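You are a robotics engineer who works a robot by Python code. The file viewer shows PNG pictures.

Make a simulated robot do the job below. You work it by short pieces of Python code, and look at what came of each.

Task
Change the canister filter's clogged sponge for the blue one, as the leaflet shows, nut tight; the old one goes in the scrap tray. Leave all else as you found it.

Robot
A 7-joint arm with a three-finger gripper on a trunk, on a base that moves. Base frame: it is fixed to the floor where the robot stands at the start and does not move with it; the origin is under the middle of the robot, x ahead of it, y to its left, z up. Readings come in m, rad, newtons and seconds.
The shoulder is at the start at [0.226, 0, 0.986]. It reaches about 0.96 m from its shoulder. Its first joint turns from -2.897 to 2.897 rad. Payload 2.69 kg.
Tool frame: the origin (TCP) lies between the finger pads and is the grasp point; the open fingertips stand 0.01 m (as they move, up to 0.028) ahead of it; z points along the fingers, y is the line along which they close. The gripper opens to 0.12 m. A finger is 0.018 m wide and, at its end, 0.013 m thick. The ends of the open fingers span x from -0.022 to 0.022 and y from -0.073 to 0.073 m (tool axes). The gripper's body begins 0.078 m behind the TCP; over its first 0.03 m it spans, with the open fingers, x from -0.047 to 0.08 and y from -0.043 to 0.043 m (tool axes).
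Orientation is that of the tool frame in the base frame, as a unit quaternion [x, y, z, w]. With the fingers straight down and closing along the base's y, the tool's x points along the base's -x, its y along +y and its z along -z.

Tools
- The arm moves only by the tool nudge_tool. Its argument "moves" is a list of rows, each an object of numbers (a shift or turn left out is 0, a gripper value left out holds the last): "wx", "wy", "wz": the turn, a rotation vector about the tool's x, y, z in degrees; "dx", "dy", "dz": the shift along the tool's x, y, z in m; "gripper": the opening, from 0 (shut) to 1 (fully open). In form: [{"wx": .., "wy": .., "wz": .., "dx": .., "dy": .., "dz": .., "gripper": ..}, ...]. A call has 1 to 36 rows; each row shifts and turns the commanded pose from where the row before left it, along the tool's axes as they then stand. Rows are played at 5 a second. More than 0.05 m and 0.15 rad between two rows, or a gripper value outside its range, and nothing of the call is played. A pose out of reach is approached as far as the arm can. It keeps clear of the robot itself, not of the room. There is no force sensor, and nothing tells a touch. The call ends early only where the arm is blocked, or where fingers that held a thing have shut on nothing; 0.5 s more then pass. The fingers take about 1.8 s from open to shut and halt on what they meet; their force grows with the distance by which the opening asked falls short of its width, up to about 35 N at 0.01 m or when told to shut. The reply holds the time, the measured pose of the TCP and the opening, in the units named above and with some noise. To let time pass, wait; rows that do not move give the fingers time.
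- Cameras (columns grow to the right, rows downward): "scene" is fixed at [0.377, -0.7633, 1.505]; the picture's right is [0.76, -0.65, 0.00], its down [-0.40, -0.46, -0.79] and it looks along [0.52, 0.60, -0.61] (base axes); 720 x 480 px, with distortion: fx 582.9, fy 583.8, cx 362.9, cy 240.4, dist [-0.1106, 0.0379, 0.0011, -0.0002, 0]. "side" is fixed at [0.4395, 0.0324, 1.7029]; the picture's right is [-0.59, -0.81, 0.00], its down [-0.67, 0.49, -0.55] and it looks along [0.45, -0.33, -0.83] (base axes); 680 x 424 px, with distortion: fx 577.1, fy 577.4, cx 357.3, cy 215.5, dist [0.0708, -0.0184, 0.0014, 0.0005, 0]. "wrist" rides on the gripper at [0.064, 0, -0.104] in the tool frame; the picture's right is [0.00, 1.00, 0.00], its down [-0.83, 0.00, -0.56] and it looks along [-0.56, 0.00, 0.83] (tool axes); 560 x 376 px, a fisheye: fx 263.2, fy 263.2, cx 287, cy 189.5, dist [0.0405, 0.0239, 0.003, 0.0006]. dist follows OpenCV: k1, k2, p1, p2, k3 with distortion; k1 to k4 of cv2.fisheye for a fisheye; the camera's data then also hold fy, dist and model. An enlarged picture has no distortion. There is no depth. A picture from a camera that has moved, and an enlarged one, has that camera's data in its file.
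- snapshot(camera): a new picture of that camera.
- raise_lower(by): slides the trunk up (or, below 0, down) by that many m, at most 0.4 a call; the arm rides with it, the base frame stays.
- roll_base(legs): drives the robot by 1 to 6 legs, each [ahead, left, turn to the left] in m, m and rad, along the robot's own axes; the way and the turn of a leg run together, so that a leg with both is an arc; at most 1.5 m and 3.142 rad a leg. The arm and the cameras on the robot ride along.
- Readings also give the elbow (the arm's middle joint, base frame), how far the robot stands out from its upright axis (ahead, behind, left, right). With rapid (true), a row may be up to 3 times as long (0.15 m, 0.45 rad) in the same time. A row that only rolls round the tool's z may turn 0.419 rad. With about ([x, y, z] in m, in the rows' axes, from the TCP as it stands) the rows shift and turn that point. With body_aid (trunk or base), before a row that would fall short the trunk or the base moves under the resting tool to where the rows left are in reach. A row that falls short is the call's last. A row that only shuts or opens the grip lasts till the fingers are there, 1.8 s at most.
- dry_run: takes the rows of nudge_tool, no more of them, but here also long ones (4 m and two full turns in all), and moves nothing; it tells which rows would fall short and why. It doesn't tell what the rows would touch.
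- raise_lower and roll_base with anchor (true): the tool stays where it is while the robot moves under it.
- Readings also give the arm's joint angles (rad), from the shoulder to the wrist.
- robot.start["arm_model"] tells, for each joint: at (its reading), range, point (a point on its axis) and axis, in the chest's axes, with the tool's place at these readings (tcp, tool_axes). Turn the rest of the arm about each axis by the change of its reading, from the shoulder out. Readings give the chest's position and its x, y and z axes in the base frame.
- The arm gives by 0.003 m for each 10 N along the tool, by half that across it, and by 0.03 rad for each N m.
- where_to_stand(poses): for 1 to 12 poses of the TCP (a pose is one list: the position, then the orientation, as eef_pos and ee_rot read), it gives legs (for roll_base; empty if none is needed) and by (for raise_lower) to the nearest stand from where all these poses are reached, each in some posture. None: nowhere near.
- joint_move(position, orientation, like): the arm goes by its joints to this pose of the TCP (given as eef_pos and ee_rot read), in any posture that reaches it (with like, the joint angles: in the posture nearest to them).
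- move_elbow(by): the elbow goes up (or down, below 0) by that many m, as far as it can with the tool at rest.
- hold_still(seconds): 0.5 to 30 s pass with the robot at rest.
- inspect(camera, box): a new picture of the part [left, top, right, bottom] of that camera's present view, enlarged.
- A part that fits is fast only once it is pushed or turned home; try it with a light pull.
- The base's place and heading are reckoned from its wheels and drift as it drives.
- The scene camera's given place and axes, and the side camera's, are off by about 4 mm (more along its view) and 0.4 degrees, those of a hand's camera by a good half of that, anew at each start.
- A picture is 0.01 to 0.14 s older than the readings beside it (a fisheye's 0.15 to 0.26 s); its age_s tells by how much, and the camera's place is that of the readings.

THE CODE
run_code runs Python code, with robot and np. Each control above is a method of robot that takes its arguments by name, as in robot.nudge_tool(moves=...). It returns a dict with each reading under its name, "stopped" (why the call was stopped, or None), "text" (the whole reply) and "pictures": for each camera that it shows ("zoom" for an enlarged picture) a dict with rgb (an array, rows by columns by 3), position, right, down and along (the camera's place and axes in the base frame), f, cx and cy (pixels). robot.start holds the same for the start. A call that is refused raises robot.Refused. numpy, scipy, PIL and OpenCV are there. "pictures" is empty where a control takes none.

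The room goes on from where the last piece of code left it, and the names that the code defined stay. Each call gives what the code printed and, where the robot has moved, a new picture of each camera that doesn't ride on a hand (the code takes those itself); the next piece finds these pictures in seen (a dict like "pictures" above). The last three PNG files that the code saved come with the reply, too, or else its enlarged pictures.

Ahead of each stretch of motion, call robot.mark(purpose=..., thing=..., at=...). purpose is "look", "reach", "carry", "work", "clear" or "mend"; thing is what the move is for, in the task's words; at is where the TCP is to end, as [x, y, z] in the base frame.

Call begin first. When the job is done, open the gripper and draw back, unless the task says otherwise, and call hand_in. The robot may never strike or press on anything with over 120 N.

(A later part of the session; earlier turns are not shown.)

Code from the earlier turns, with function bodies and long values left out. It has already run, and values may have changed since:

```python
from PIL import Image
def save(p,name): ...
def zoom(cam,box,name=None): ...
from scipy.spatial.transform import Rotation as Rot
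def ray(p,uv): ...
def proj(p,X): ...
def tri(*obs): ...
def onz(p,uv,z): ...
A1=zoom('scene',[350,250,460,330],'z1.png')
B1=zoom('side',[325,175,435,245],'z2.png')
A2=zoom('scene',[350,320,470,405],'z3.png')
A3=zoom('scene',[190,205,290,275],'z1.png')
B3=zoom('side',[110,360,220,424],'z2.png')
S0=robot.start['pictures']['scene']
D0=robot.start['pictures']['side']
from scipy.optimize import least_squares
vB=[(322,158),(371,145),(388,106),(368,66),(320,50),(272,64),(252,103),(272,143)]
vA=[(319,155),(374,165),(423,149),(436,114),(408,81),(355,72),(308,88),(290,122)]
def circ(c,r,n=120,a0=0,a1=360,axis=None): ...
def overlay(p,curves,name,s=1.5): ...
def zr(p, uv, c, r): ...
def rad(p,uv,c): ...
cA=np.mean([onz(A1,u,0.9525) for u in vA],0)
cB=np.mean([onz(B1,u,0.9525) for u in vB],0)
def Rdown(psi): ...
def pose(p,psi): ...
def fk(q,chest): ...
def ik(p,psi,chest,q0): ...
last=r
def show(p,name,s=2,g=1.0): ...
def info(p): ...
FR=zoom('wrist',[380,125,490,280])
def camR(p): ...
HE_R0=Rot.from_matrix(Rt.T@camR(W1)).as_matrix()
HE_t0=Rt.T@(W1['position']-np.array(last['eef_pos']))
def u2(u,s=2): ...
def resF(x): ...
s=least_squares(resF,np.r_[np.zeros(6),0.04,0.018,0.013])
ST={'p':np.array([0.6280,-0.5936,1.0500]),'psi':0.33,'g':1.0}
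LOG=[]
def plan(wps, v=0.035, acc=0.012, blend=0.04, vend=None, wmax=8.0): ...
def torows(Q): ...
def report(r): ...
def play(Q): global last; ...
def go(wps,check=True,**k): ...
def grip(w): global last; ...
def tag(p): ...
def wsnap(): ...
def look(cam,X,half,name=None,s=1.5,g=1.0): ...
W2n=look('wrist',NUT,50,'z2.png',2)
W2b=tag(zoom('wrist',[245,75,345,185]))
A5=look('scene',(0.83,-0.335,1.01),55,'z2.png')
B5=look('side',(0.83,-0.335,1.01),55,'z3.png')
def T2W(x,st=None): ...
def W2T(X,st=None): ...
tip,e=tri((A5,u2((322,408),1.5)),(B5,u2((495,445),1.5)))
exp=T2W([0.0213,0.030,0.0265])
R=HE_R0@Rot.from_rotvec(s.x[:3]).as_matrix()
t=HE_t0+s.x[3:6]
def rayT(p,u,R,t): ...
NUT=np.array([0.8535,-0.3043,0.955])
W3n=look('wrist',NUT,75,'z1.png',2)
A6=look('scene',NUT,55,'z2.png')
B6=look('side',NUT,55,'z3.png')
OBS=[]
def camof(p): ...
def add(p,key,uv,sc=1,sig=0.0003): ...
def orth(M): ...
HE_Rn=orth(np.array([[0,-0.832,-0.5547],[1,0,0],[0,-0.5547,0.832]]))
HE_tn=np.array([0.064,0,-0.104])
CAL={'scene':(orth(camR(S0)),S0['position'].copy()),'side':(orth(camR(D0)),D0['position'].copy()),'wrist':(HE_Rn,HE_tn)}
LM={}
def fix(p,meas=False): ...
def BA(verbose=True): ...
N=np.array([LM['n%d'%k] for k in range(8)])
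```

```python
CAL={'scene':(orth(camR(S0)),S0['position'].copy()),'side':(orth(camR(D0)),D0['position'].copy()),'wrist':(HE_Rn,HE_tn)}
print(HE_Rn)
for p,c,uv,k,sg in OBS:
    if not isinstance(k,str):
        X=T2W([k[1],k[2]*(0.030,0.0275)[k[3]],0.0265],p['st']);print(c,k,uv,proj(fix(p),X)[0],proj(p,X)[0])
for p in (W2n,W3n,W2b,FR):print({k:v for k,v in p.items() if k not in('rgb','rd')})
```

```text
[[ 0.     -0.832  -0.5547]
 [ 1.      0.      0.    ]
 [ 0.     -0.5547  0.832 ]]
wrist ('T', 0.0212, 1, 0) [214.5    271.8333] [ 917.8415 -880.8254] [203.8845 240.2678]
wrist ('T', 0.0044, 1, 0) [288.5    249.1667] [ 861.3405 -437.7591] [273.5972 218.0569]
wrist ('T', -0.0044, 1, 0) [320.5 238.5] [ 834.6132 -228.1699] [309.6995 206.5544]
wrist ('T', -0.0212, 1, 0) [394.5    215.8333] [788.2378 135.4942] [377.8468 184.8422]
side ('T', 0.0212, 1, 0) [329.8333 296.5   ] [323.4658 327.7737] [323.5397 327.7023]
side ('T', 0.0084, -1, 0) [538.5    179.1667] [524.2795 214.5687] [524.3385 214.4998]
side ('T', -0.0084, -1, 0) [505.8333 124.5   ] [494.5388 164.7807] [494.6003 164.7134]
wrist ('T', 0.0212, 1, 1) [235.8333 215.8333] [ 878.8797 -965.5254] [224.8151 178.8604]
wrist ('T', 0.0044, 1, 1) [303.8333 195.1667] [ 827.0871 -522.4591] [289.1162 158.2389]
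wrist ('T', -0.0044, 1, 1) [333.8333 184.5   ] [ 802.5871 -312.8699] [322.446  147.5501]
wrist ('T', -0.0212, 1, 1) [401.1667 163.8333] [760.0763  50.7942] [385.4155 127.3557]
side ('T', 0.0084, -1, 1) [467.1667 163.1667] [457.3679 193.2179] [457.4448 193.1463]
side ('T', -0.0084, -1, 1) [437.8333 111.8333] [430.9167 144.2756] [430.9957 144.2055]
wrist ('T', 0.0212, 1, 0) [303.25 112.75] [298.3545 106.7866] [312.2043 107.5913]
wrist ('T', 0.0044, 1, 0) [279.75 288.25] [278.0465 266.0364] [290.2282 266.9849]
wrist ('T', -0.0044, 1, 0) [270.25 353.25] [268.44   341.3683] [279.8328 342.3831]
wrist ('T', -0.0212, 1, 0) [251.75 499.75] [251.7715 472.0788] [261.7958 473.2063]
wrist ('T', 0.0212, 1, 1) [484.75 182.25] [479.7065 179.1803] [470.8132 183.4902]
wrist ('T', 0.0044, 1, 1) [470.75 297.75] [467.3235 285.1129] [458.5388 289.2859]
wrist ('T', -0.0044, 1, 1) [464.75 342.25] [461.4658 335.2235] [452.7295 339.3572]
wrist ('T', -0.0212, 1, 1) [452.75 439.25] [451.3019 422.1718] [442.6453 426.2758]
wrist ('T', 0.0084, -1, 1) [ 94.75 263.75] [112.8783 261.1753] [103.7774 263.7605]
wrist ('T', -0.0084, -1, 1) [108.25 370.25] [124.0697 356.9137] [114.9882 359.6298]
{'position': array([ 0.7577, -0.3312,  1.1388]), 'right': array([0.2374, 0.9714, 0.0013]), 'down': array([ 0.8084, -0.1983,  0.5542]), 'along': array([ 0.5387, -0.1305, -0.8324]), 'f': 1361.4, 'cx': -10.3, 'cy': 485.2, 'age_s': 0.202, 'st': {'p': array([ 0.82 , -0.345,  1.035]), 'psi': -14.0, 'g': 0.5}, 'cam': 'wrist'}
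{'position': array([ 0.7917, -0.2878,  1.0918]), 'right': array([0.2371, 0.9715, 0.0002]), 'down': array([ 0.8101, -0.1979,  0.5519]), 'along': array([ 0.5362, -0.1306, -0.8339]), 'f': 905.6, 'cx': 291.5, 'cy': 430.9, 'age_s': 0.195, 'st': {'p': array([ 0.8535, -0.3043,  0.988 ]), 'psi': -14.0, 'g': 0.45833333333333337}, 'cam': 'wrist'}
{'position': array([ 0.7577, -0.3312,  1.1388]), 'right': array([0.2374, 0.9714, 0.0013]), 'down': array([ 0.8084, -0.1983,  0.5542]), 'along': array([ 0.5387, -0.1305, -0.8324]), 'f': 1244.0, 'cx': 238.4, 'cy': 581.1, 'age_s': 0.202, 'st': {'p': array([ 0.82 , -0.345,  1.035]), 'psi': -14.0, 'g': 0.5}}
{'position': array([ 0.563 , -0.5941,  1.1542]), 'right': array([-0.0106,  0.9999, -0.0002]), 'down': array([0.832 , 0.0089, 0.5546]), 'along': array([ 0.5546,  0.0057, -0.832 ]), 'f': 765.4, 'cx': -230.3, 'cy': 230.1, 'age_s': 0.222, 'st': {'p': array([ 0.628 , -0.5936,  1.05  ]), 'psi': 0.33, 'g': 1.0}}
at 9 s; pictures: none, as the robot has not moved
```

```python
for p in (S0,A5,A6,D0,B5,B6):print(p['position'],p['right'],p['along'])
def camof(p):
    if np.linalg.norm(p['position']-S0['position'])<0.03:return 'scene'
    if np.linalg.norm(p['position']-D0['position'])<0.03:return 'side'
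    return 'wrist'
OBS=[(o[0],camof(o[0]))+o[2:] for o in OBS]
BA()
N=np.array([LM['n%d'%k] for k in range(8)]);print(N.mean(0),np.linalg.norm(N-N.mean(0),axis=1),np.degrees(np.arctan2(*(N-N.mean(0))[:,1::-1].T))%45)
print({k:v for k,v in LM.items() if k[0]!='n'})
```

```text
[ 0.377  -0.7633  1.505 ] [ 0.7578 -0.6524  0.    ] [ 0.5176  0.6012 -0.6088]
[ 0.3769 -0.7633  1.505 ] [ 0.7578 -0.6524  0.    ] [ 0.5176  0.6012 -0.6088]
[ 0.3769 -0.7633  1.505 ] [ 0.7578 -0.6524  0.    ] [ 0.5176  0.6012 -0.6088]
[0.4395 0.0324 1.7029] [-0.5873 -0.8093  0.    ] [ 0.4479 -0.3251 -0.8329]
[0.4395 0.0324 1.7029] [-0.5873 -0.8093  0.    ] [ 0.4479 -0.3251 -0.8329]
[0.4395 0.0324 1.7029] [-0.5873 -0.8093  0.    ] [ 0.4479 -0.3251 -0.8329]
rms 0.8880029827974126 worst [('wrist', ('T', -0.0212, 1, 1), np.float64(2.3)), ('side', ('T', -0.0084, -1, 1), np.float64(2.1)), ('wrist', 'n2', np.float64(1.9)), ('side', ('T', -0.0084, -1, 0), np.float64(1.8)), ('wrist', ('T', 0.0044, 1, 1), np.float64(1.6))]
cams [[ 0.0076  0.0001  0.0003  0.001   0.0037 -0.0008]
 [-0.0053 -0.0048  0.0026 -0.0011 -0.0037 -0.0048]
 [ 0.0014  0.0019 -0.0008 -0.0008  0.0007  0.0033]] odo [-0.0003  0.0002  0.0028] F [ 0.0004  0.0006 -0.0017 -0.0005]
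pose dev [[ 0.5993 -1.1292  0.1762  0.0745  0.0646  0.1473]
 [-1.0362 -1.0298  0.0553 -0.1642  0.1094  0.1096]
 [ 0.6593  2.5193 -0.2463  0.0877 -0.1771 -0.2293]]
[ 0.8524 -0.303   0.9561] [0.0178 0.0179 0.0176 0.0179 0.0179 0.0176 0.0178 0.0177] [9.2539 8.4612 8.5632 9.7024 9.2137 8.7717 9.1215 9.1801]
{'Lin': array([ 0.961 , -0.371 ,  0.7708]), 'Lout': array([ 0.9588, -0.3803,  0.7638]), 'barb1': array([ 0.8417, -0.3671,  0.8269]), 'barb2': array([ 0.8847, -0.3598,  0.8267]), 'blue': array([0.8116, 0.1391, 0.7951]), 'dotT': array([ 0.9784, -0.2988,  0.8172]), 'greenend': array([0.7782, 0.0786, 0.7672]), 'redend': array([0.8395, 0.074 , 0.767 ]), 'sqBR': array([ 0.9562, -0.3172,  0.7748]), 'sqTR': array([ 0.9896, -0.3133,  0.8337])}
at 9 s; pictures: none, as the robot has not moved
```

```python
AX=np.array([0.8526,-0.3029])
robot.mark(purpose='reach',thing='nut of the canister filter',at=[*AX,0.9685])
go([((*AX,0.9685),-13.6,0.046)],v=0.012)
grip(0.02)
W4n=look('wrist',(*AX,0.955),75,'z1.png',2,0.7)
A7=look('scene',NUT,55,'z2.png',g=0.7);B7=look('side',NUT,55,'z3.png',g=0.7)
```

```text
t 9.8 stop None | cmd [ 0.8526 -0.3029  0.9685] -13.6 | err mm [-0.1  0.5  0.2] deg [0.04 0.34 0.05] | w 0.0456 | q [-1.147, 1.813, 1.183, 2.171, 1.143, 1.744, 2.274] elbow [0.6635, -0.004, 1.1302] chest z 1.0307
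t 10.8 stop None | cmd [ 0.8526 -0.3029  0.9685] -13.6 | err mm [0.6 1.4 0.4] deg [0.13 0.1  0.27] | w 0.0337 | q [-1.152, 1.812, 1.182, 2.173, 1.147, 1.742, 2.274] elbow [0.6657, -0.0013, 1.1279] chest z 1.0307
at 11 s; pictures: scene, side, z1.png, z2.png, z3.png
```

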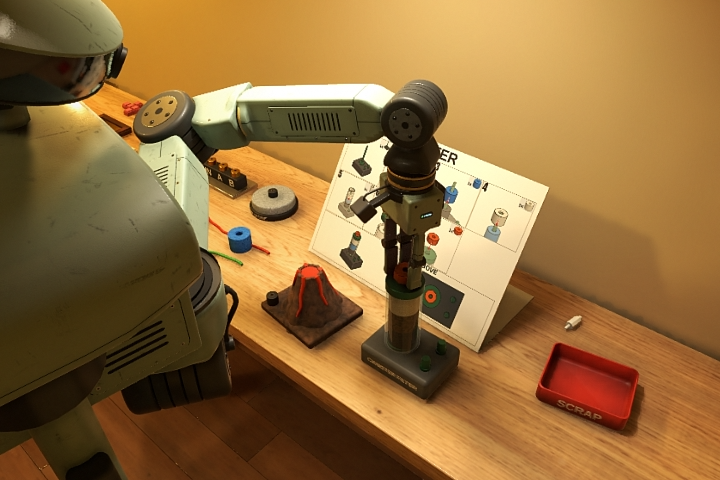

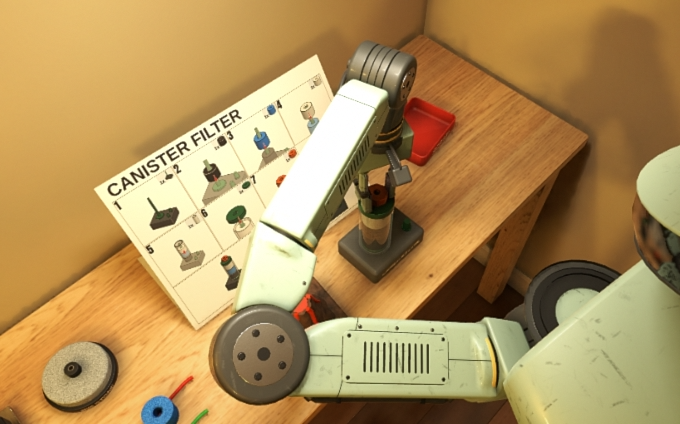

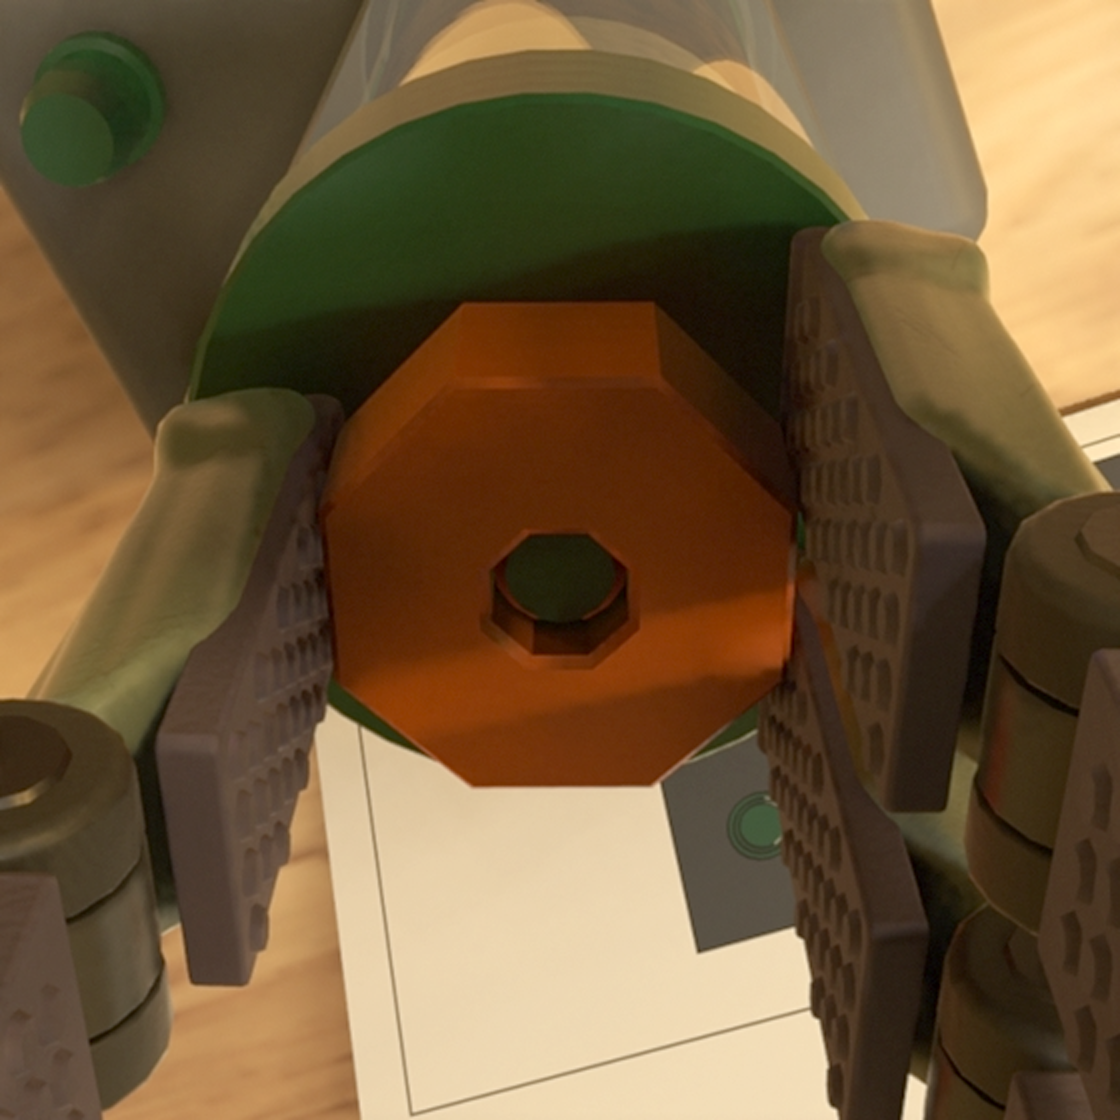

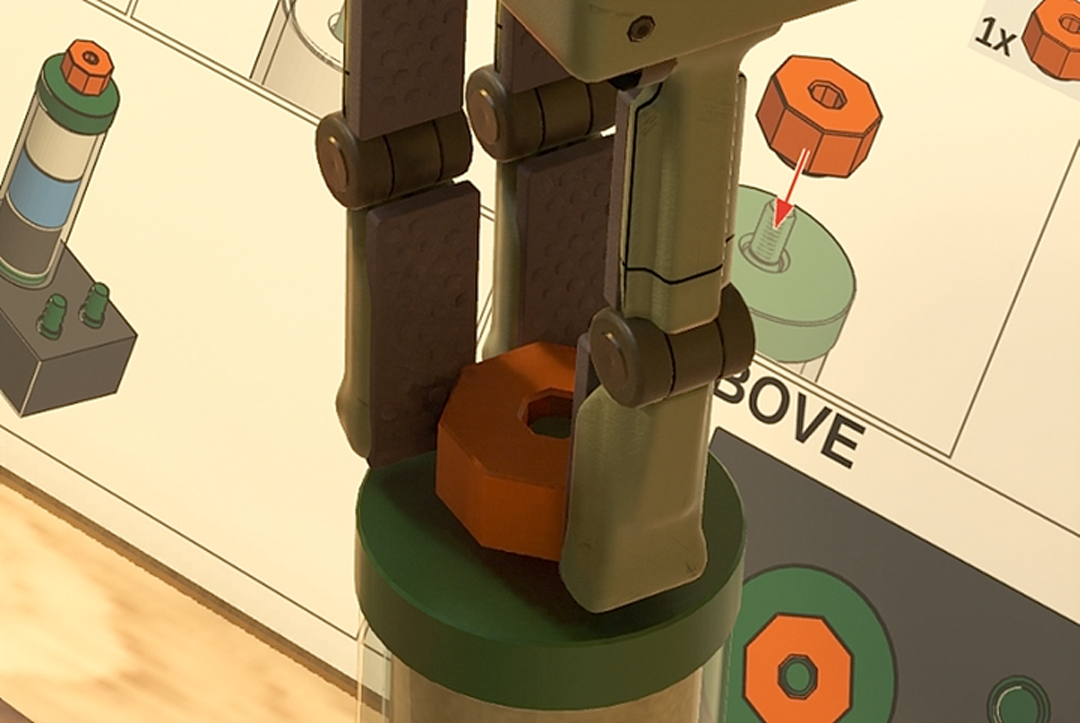

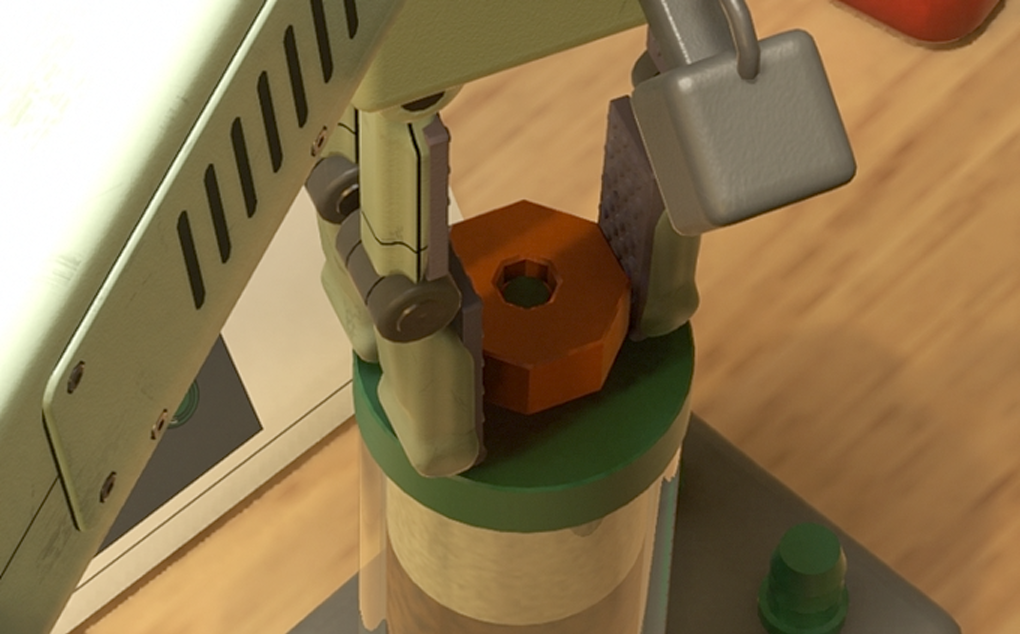

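```python
robot.mark(purpose='work',thing='nut: unscrew',at=[*AX,0.9687])
go([((*AX,0.9687),11.4,None)],wmax=6)
W5n=look('wrist',(*AX,0.955),75,'z1.png',1.5,0.7)
A2b=zoom('scene',[350,320,470,405])
Image.fromarray((A2b['rgb']//2+A2['rgb']//2)).save('z2.png')
B8=look('side',NUT,55,'z3.png',g=0.7)
```

```text
t 12.5 stop None | cmd [ 0.8526 -0.3029  0.9687] 11.4 | err mm [0.5 1.5 0.4] deg [-0.23 -0.02 -0.26] | w 0.0337 | q [-1.18, 1.874, 1.21, 2.175, 1.114, 1.677, 1.878] elbow [0.6515, -0.0035, 1.1513] chest z 1.0307
at 12 s; pictures: scene, side, z1.png, z2.png, z3.png
```

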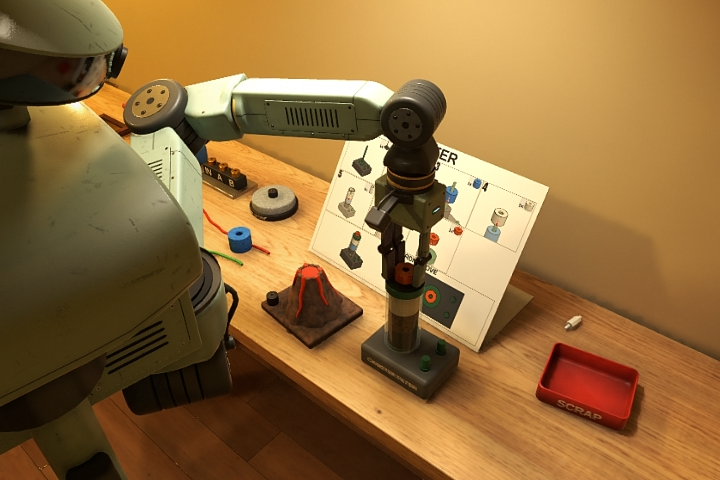

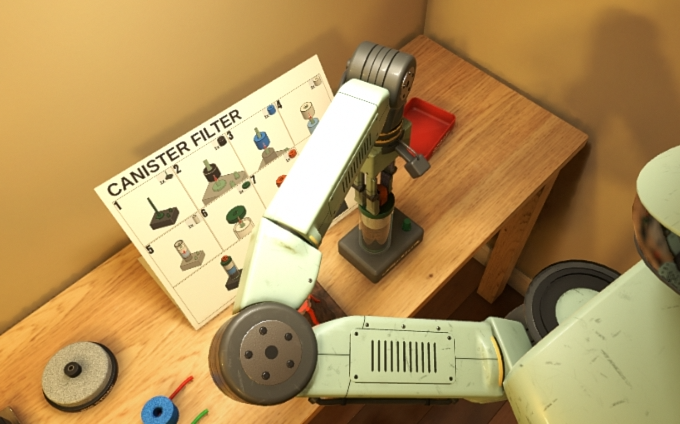

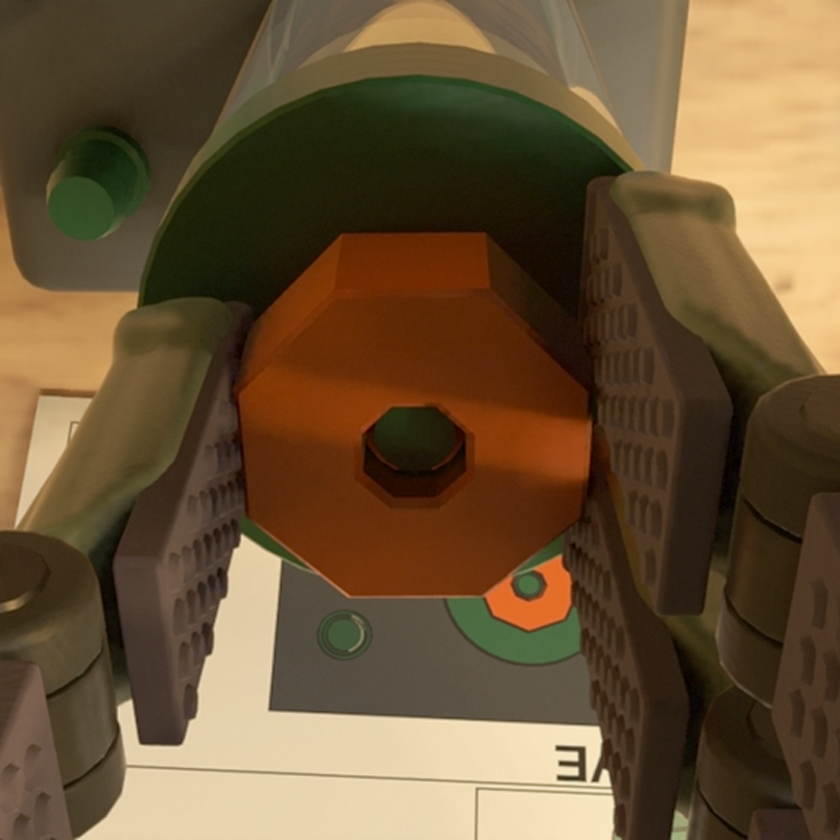

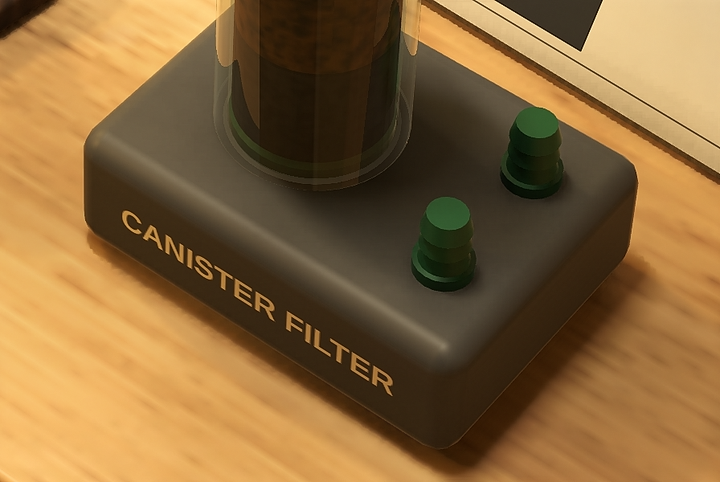

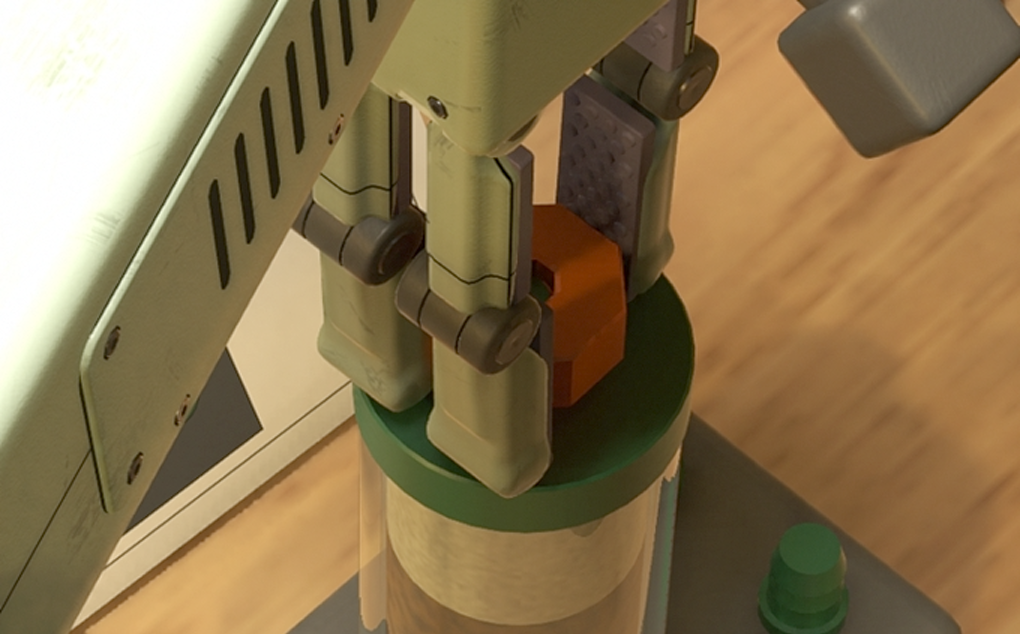

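```python
def wz(name=None,box=(227,130,347,250),s=1.5,g=0.7):
    p=tag(zoom('wrist',list(box)))
    if name:show(p,name,s,g)
    return p
Wa=wz('z1.png');W5f=wsnap()
def screw(dpsi,dz,step=16.0,g=None):
    # roll about the tool axis, following the thread's rise
    global last
    n=max(1,int(np.ceil(abs(dpsi)/step)));w=np.ones(n+1 if n>2 else n)
    if n>2:w[0]=w[-1]=0.5
    w/=w.sum();rows=[{'wz':float(-dpsi*a),'dz':float(-dz*a)} for a in w]
    if g is not None: rows[0]['gripper']=g/0.12;ST['g']=g/0.12
    r=robot.nudge_tool(moves=rows,rapid=True) if (dz!=0 and step>8.5) else robot.nudge_tool(moves=rows)
    last=r;ST.update(p=ST['p']+[0,0,dz],psi=ST['psi']+dpsi);LOG.append((dict(ST),r));report(r)
    if r['stopped']: print(r['text']);raise RuntimeError('stopped')
robot.mark(purpose='work',thing='nut: unscrew',at=[*AX,0.9697])
screw(110,0.001)
Wb=wz('z2.png');W6f=wsnap();W6n=look('wrist',(*AX,0.90),110)
A8=look('scene',NUT,55,'z3.png',g=0.7)
```

```text
t 14.4 stop None | cmd [ 0.8526 -0.3029  0.9697] 121.4 | err mm [0.3 1.8 1.2] deg [ 0.04 -0.16  0.03] | w 0.0337 | q [-1.201, 1.93, 1.229, 2.176, 1.087, 1.628, -0.024] elbow [0.6458, -0.0052, 1.1671] chest z 1.0306
at 14 s; pictures: scene, side, z1.png, z2.png, z3.png
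```

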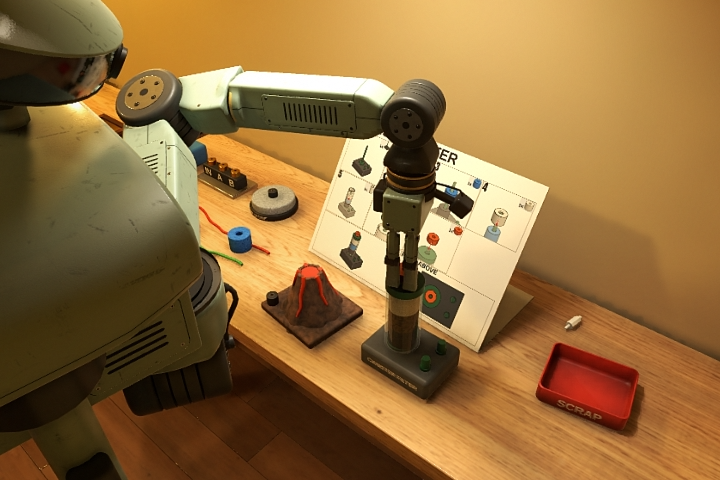

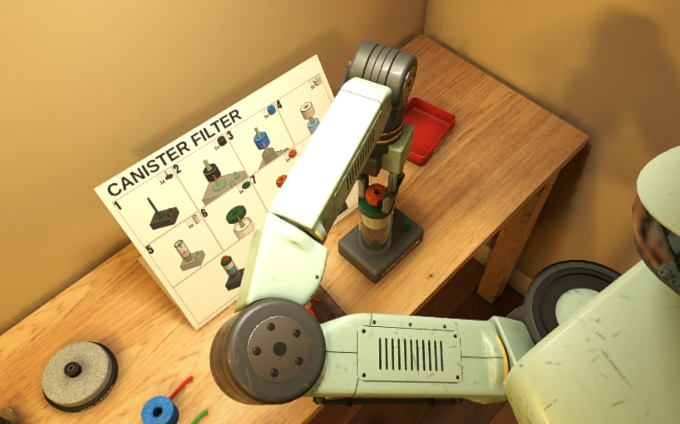

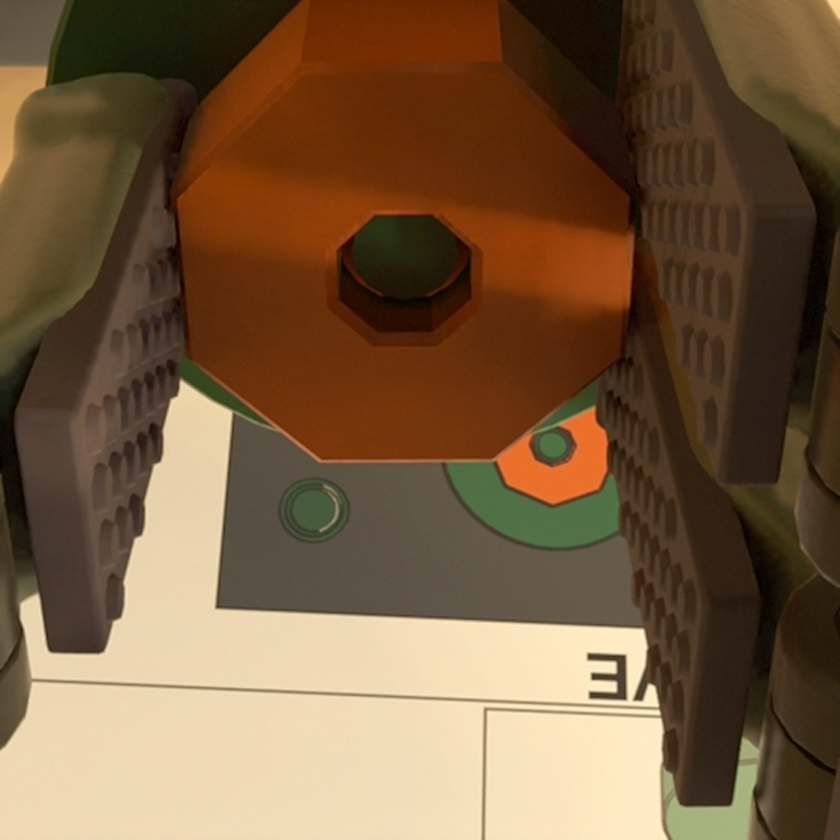

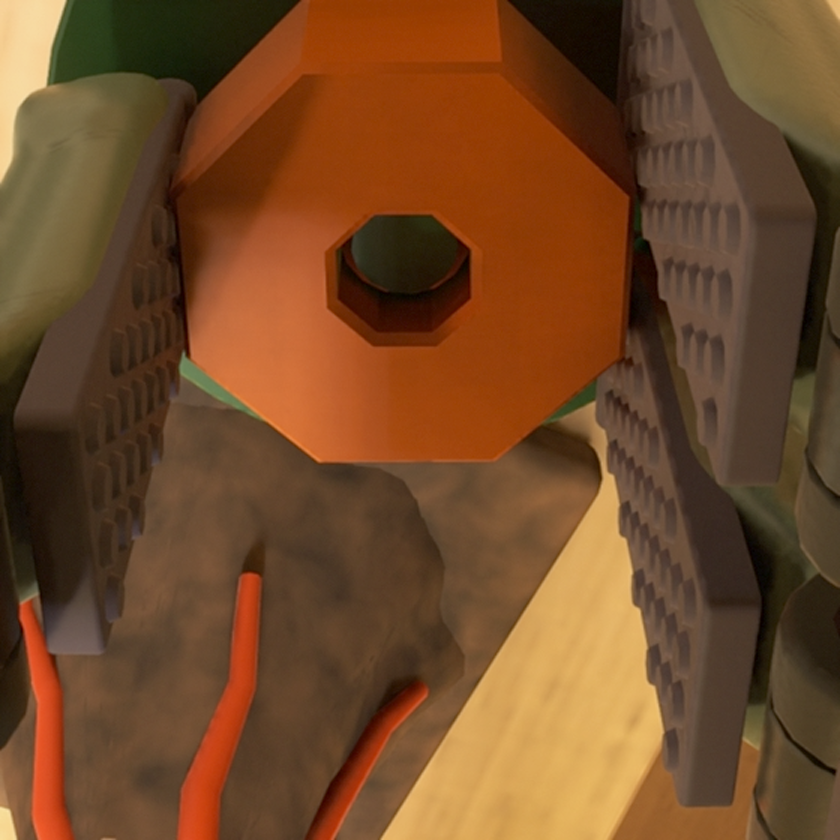

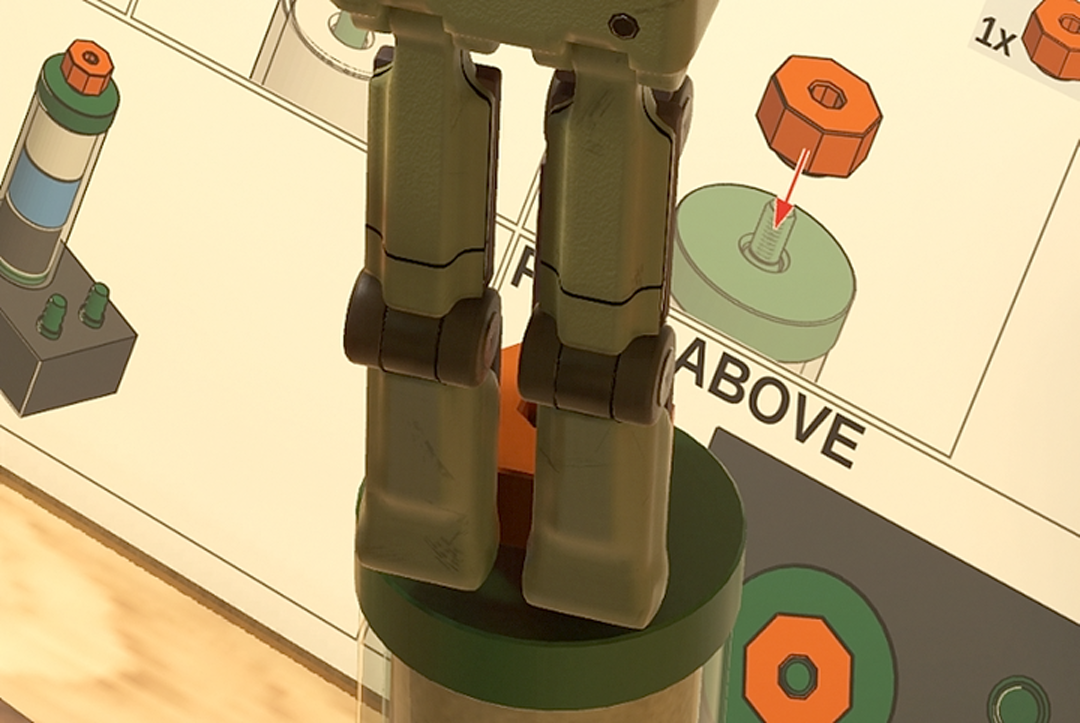

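```python
B9=look('side',NUT,55,'z1.png',g=0.7)
robot.mark(purpose='work',thing='nut: unscrew',at=[*AX,0.9725])
screw(160,0.0028,step=20)
Wc=wz('z2.png');W7f=wsnap();W7n=look('wrist',(*AX,0.90),110)
A9=look('scene',NUT,55,'z3.png',g=0.7);B10=look('side',NUT,55)
```

```text
t 16.5 stop None | cmd [ 0.8526 -0.3029  0.9725] 281.4 | err mm [-0.2  1.1 -1. ] deg [-0.1   0.23  0.12] | w 0.0337 | q [-1.206, 1.955, 1.239, 2.169, 1.068, 1.611, -2.803] elbow [0.637, -0.0101, 1.1746] chest z 1.0308
at 16 s; pictures: scene, side, z1.png, z2.png, z3.png
```

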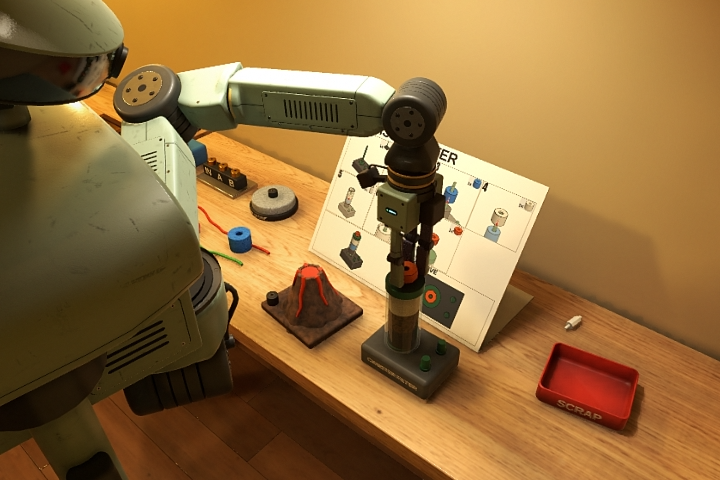

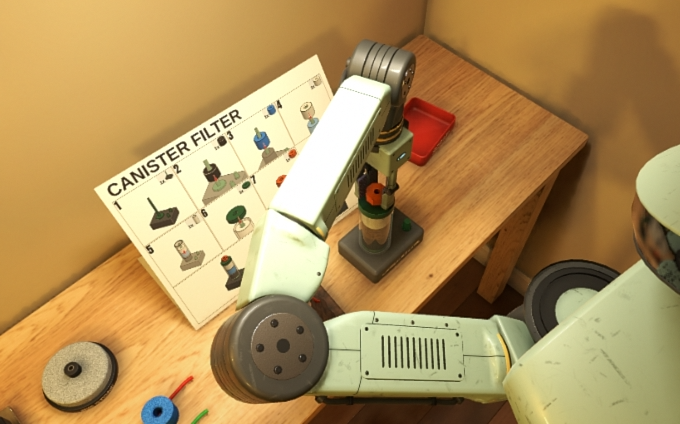

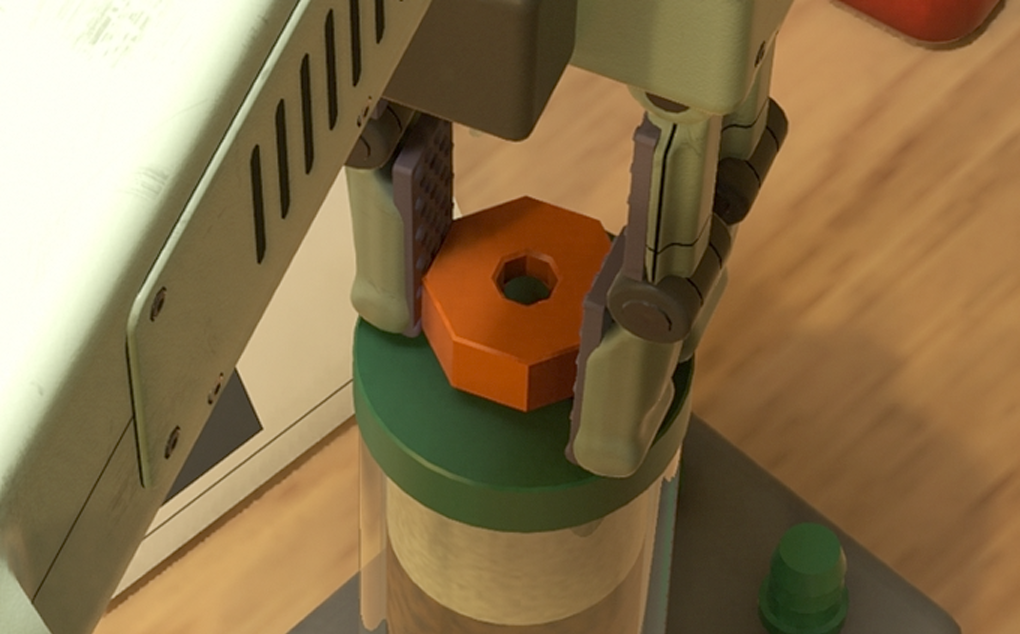

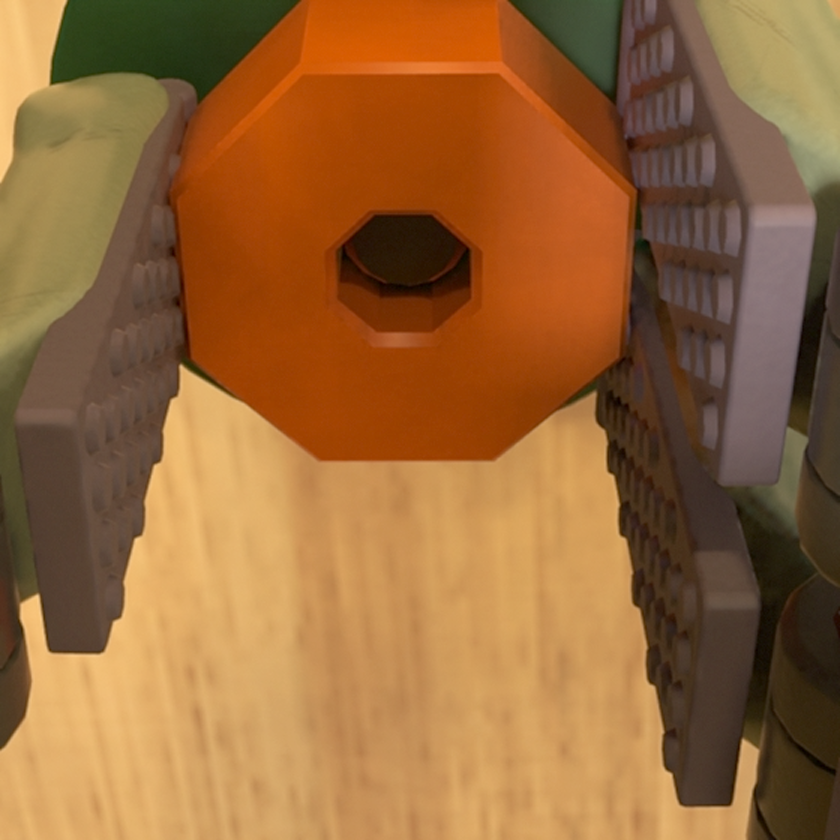

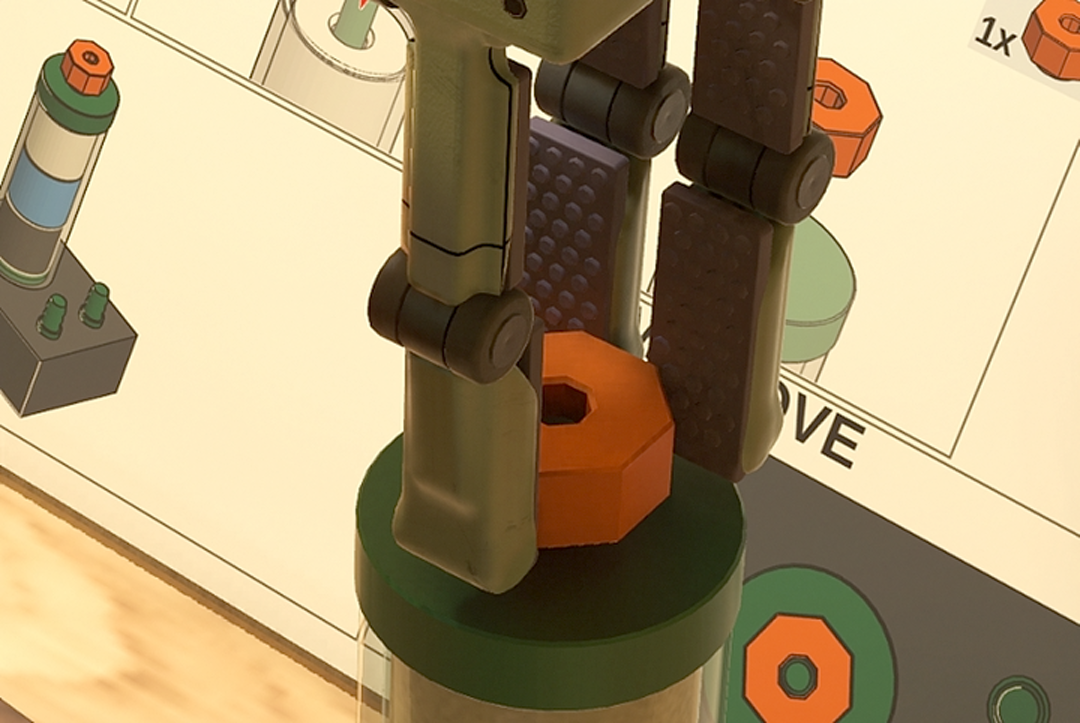

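```python
TURN=295.0
def regrip(back,z):
    robot.mark(purpose='reach',thing='nut: fresh grip for the next stroke',at=[*AX,z])
    grip(0.047)
    screw(back,z-ST['p'][2],step=23)
    grip(0.02)
regrip(-315,0.9685+0.003*TURN/360)
Wd=wz('z1.png')
robot.mark(purpose='work',thing='nut: unscrew',at=[*AX,0.975])
screw(315,0.003*315/360+0.0015,step=20);TURN+=315
We=wz('z2.png');A10=look('scene',NUT,55,'z3.png',g=0.7)
```

```text
t 17.0 stop None | cmd [ 0.8526 -0.3029  0.9725] 281.4 | err mm [ 0.7  2.3 -0.5] deg [-0.1   0.23  0.21] | w 0.0476 | q [-1.208, 1.957, 1.237, 2.168, 1.066, 1.611, -2.803] elbow [0.6432, -0.0131, 1.1785] chest z 1.031
t 20.5 stop None | cmd [ 0.8526 -0.3029  0.971 ] -33.6 | err mm [-0.4  1.2 -1.5] deg [-0.18 -0.19 -0.37] | w 0.0476 | q [-1.147, 1.799, 1.171, 2.173, 1.15, 1.752, 2.627] elbow [0.6654, -0.0013, 1.1263] chest z 1.0304
t 21.4 stop None | cmd [ 0.8526 -0.3029  0.971 ] -33.6 | err mm [-0.2  1.5 -1.5] deg [-0.07 -0.22  0.25] | w 0.0332 | q [-1.147, 1.801, 1.171, 2.173, 1.15, 1.752, 2.62] elbow [0.6668, -0.0015, 1.1265] chest z 1.0304
t 25.3 stop None | cmd [ 0.8526 -0.3029  0.9751] 281.4 | err mm [-0.6  0.2 -2.2] deg [-0.18  0.15 -0.12] | w 0.0332 | q [-1.211, 1.96, 1.236, 2.168, 1.061, 1.606, -2.796] elbow [0.6418, -0.0088, 1.1788] chest z 1.0305
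at 25 s; pictures: scene, side, z1.png, z2.png, z3.png
```

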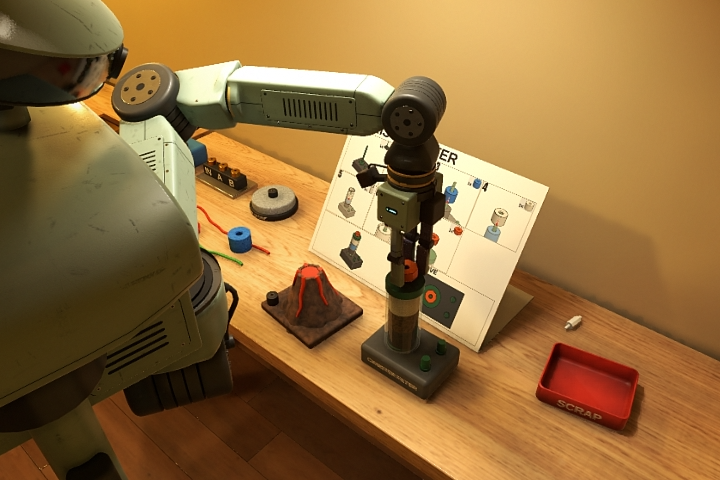

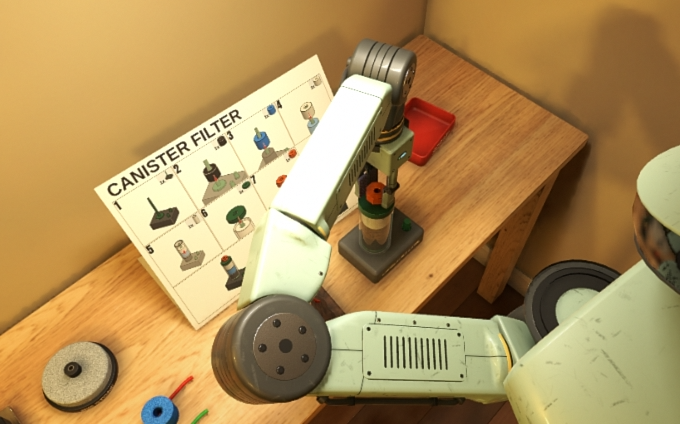

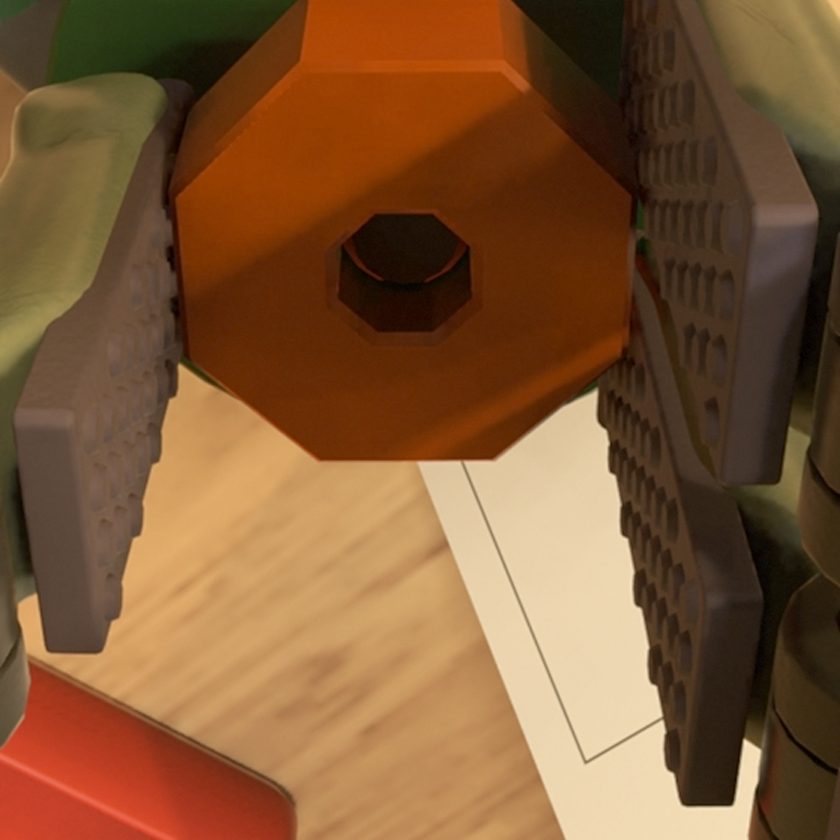

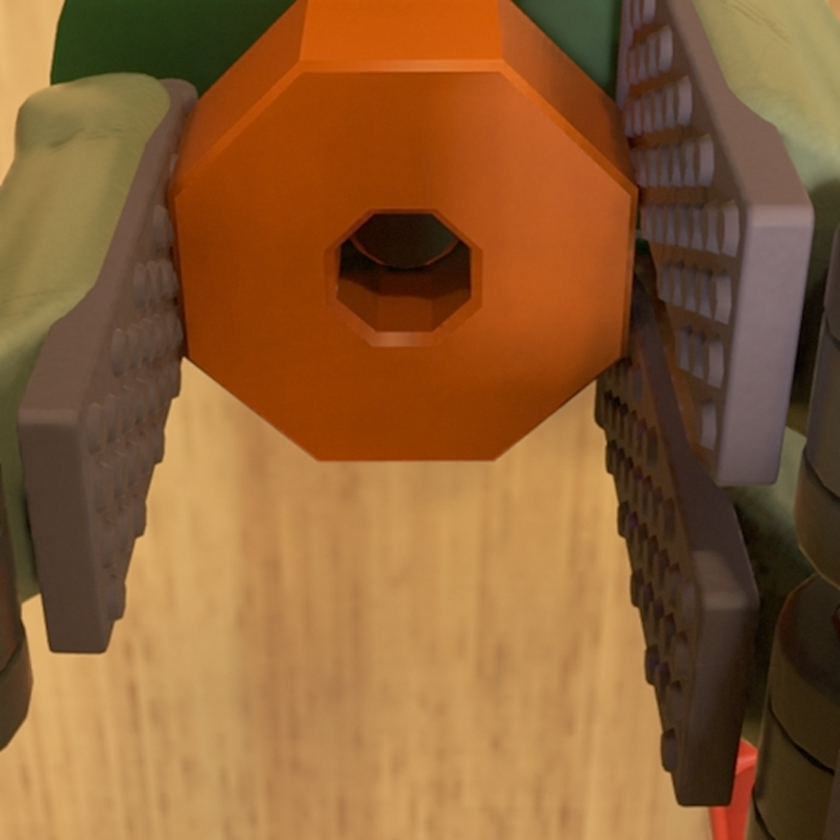

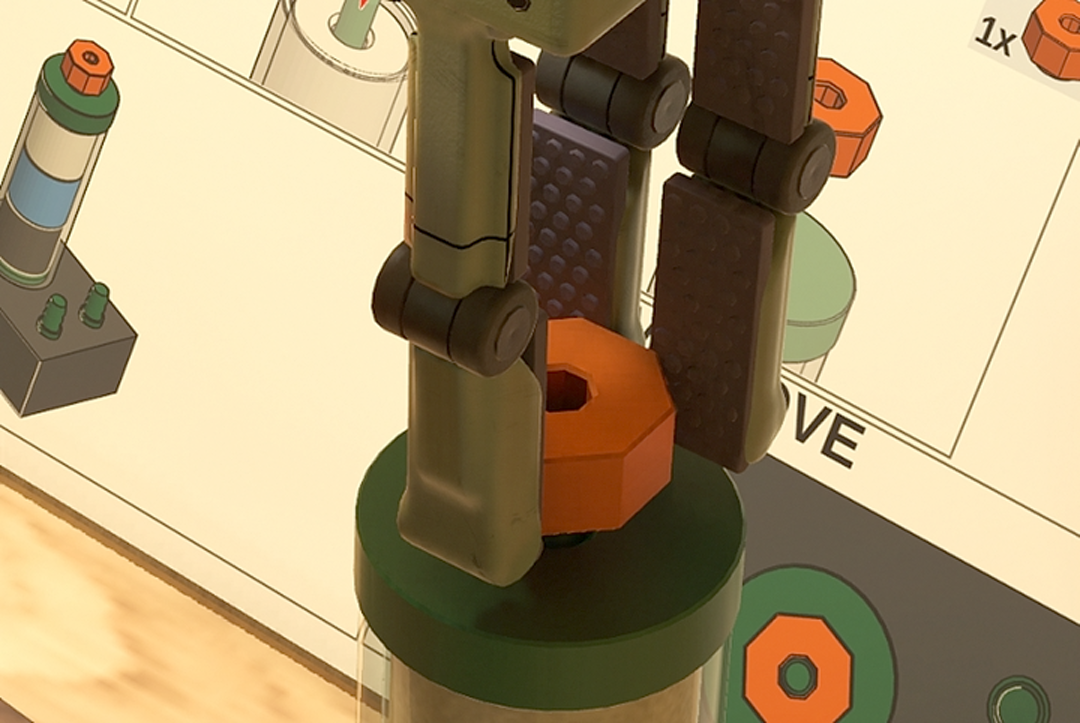

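```python
CH=np.mean([r['chest position'] for s_,r in LOG],0);print(CH,np.std([r['chest position'] for s_,r in LOG],0))
RZ=Rot.from_euler('z',0.0058).as_matrix()
def fkw(r):
    x,R,_=fk(r['joint angles'],np.zeros(3));return RZ@x+np.r_[CH[:2],r['chest position'][2]],RZ@R
for s_,r in LOG:
    x,R=fkw(r);print(r['time'],s_['p'],round(s_['psi']),((np.array(r['eef_pos'])-s_['p'])*1e3).round(1),((x-s_['p'])*1e3).round(1),(Rot.from_matrix(R)*Rdown(s_['psi']).inv()).as_rotvec(degrees=True).round(2),r['chest position'],r['robot x, y, heading'])
```

```text
[ 0.3954 -0.3066  1.0307] [0.0002 0.0001 0.0003]
6.9 [ 0.82  -0.345  1.035] -14 [0.1 0.5 0. ] [-0.1  1.   0.6] [0.2  0.11 0.04] [0.3947, -0.3063, 1.0315] [0.2702, -0.3122, 0.006]
8.9 [ 0.8535 -0.3043  0.988 ] -14 [0.9 1.7 0.2] [0.3 1.4 0.8] [0.12 0.27 0.01] [0.3954, -0.3067, 1.0307] [0.2702, -0.3122, 0.006]
9.8 [ 0.8526 -0.3029  0.9685] -14 [-0.1  0.5  0.2] [-0.2  0.7  0.7] [0.15 0.33 0.11] [0.3955, -0.3067, 1.0307] [0.2702, -0.3122, 0.006]
10.8 [ 0.8526 -0.3029  0.9685] -14 [0.6 1.4 0.4] [0.3 2.1 0.6] [0.12 0.06 0.32] [0.3955, -0.3065, 1.0307] [0.2702, -0.3122, 0.006]
12.5 [ 0.8526 -0.3029  0.9687] 11 [0.5 1.5 0.4] [-0.1  1.7  0.2] [-0.13  0.03 -0.32] [0.3955, -0.3066, 1.0307] [0.2702, -0.3122, 0.006]
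14.4 [ 0.8526 -0.3029  0.9697] 121 [0.3 1.8 1.2] [-0.2  1.7  0.6] [ 0.06 -0.21  0.04] [0.3955, -0.3065, 1.0306] [0.2702, -0.3122, 0.006]
16.5 [ 0.8526 -0.3029  0.9725] 281 [-0.2  1.1 -1. ] [ 0.   1.3 -0.7] [0.03 0.14 0.05] [0.3955, -0.3067, 1.0308] [0.2702, -0.3122, 0.006]
17.0 [ 0.8526 -0.3029  0.9725] 281 [ 0.7  2.3 -0.5] [0.1 1.7 0.5] [0.01 0.09 0.17] [0.3955, -0.3067, 1.031] [0.2702, -0.3122, 0.006]
20.5 [ 0.8526 -0.3029  0.971 ] -34 [-0.4  1.2 -1.5] [ 0.2  0.9 -0.6] [-0.22 -0.09 -0.31] [0.3955, -0.3067, 1.0304] [0.2702, -0.3122, 0.006]
21.4 [ 0.8526 -0.3029  0.971 ] -34 [-0.2  1.5 -1.5] [ 0.2  1.  -0.3] [-0.12 -0.14  0.09] [0.3955, -0.3066, 1.0304] [0.2702, -0.3122, 0.006]
25.3 [ 0.8526 -0.3029  0.9751] 281 [-0.6  0.2 -2.2] [-0.2  1.2 -1.8] [-0.24  0.08 -0.09] [0.3957, -0.3067, 1.0305] [0.2702, -0.3122, 0.006]
at 25 s; pictures: none, as the robot has not moved
```

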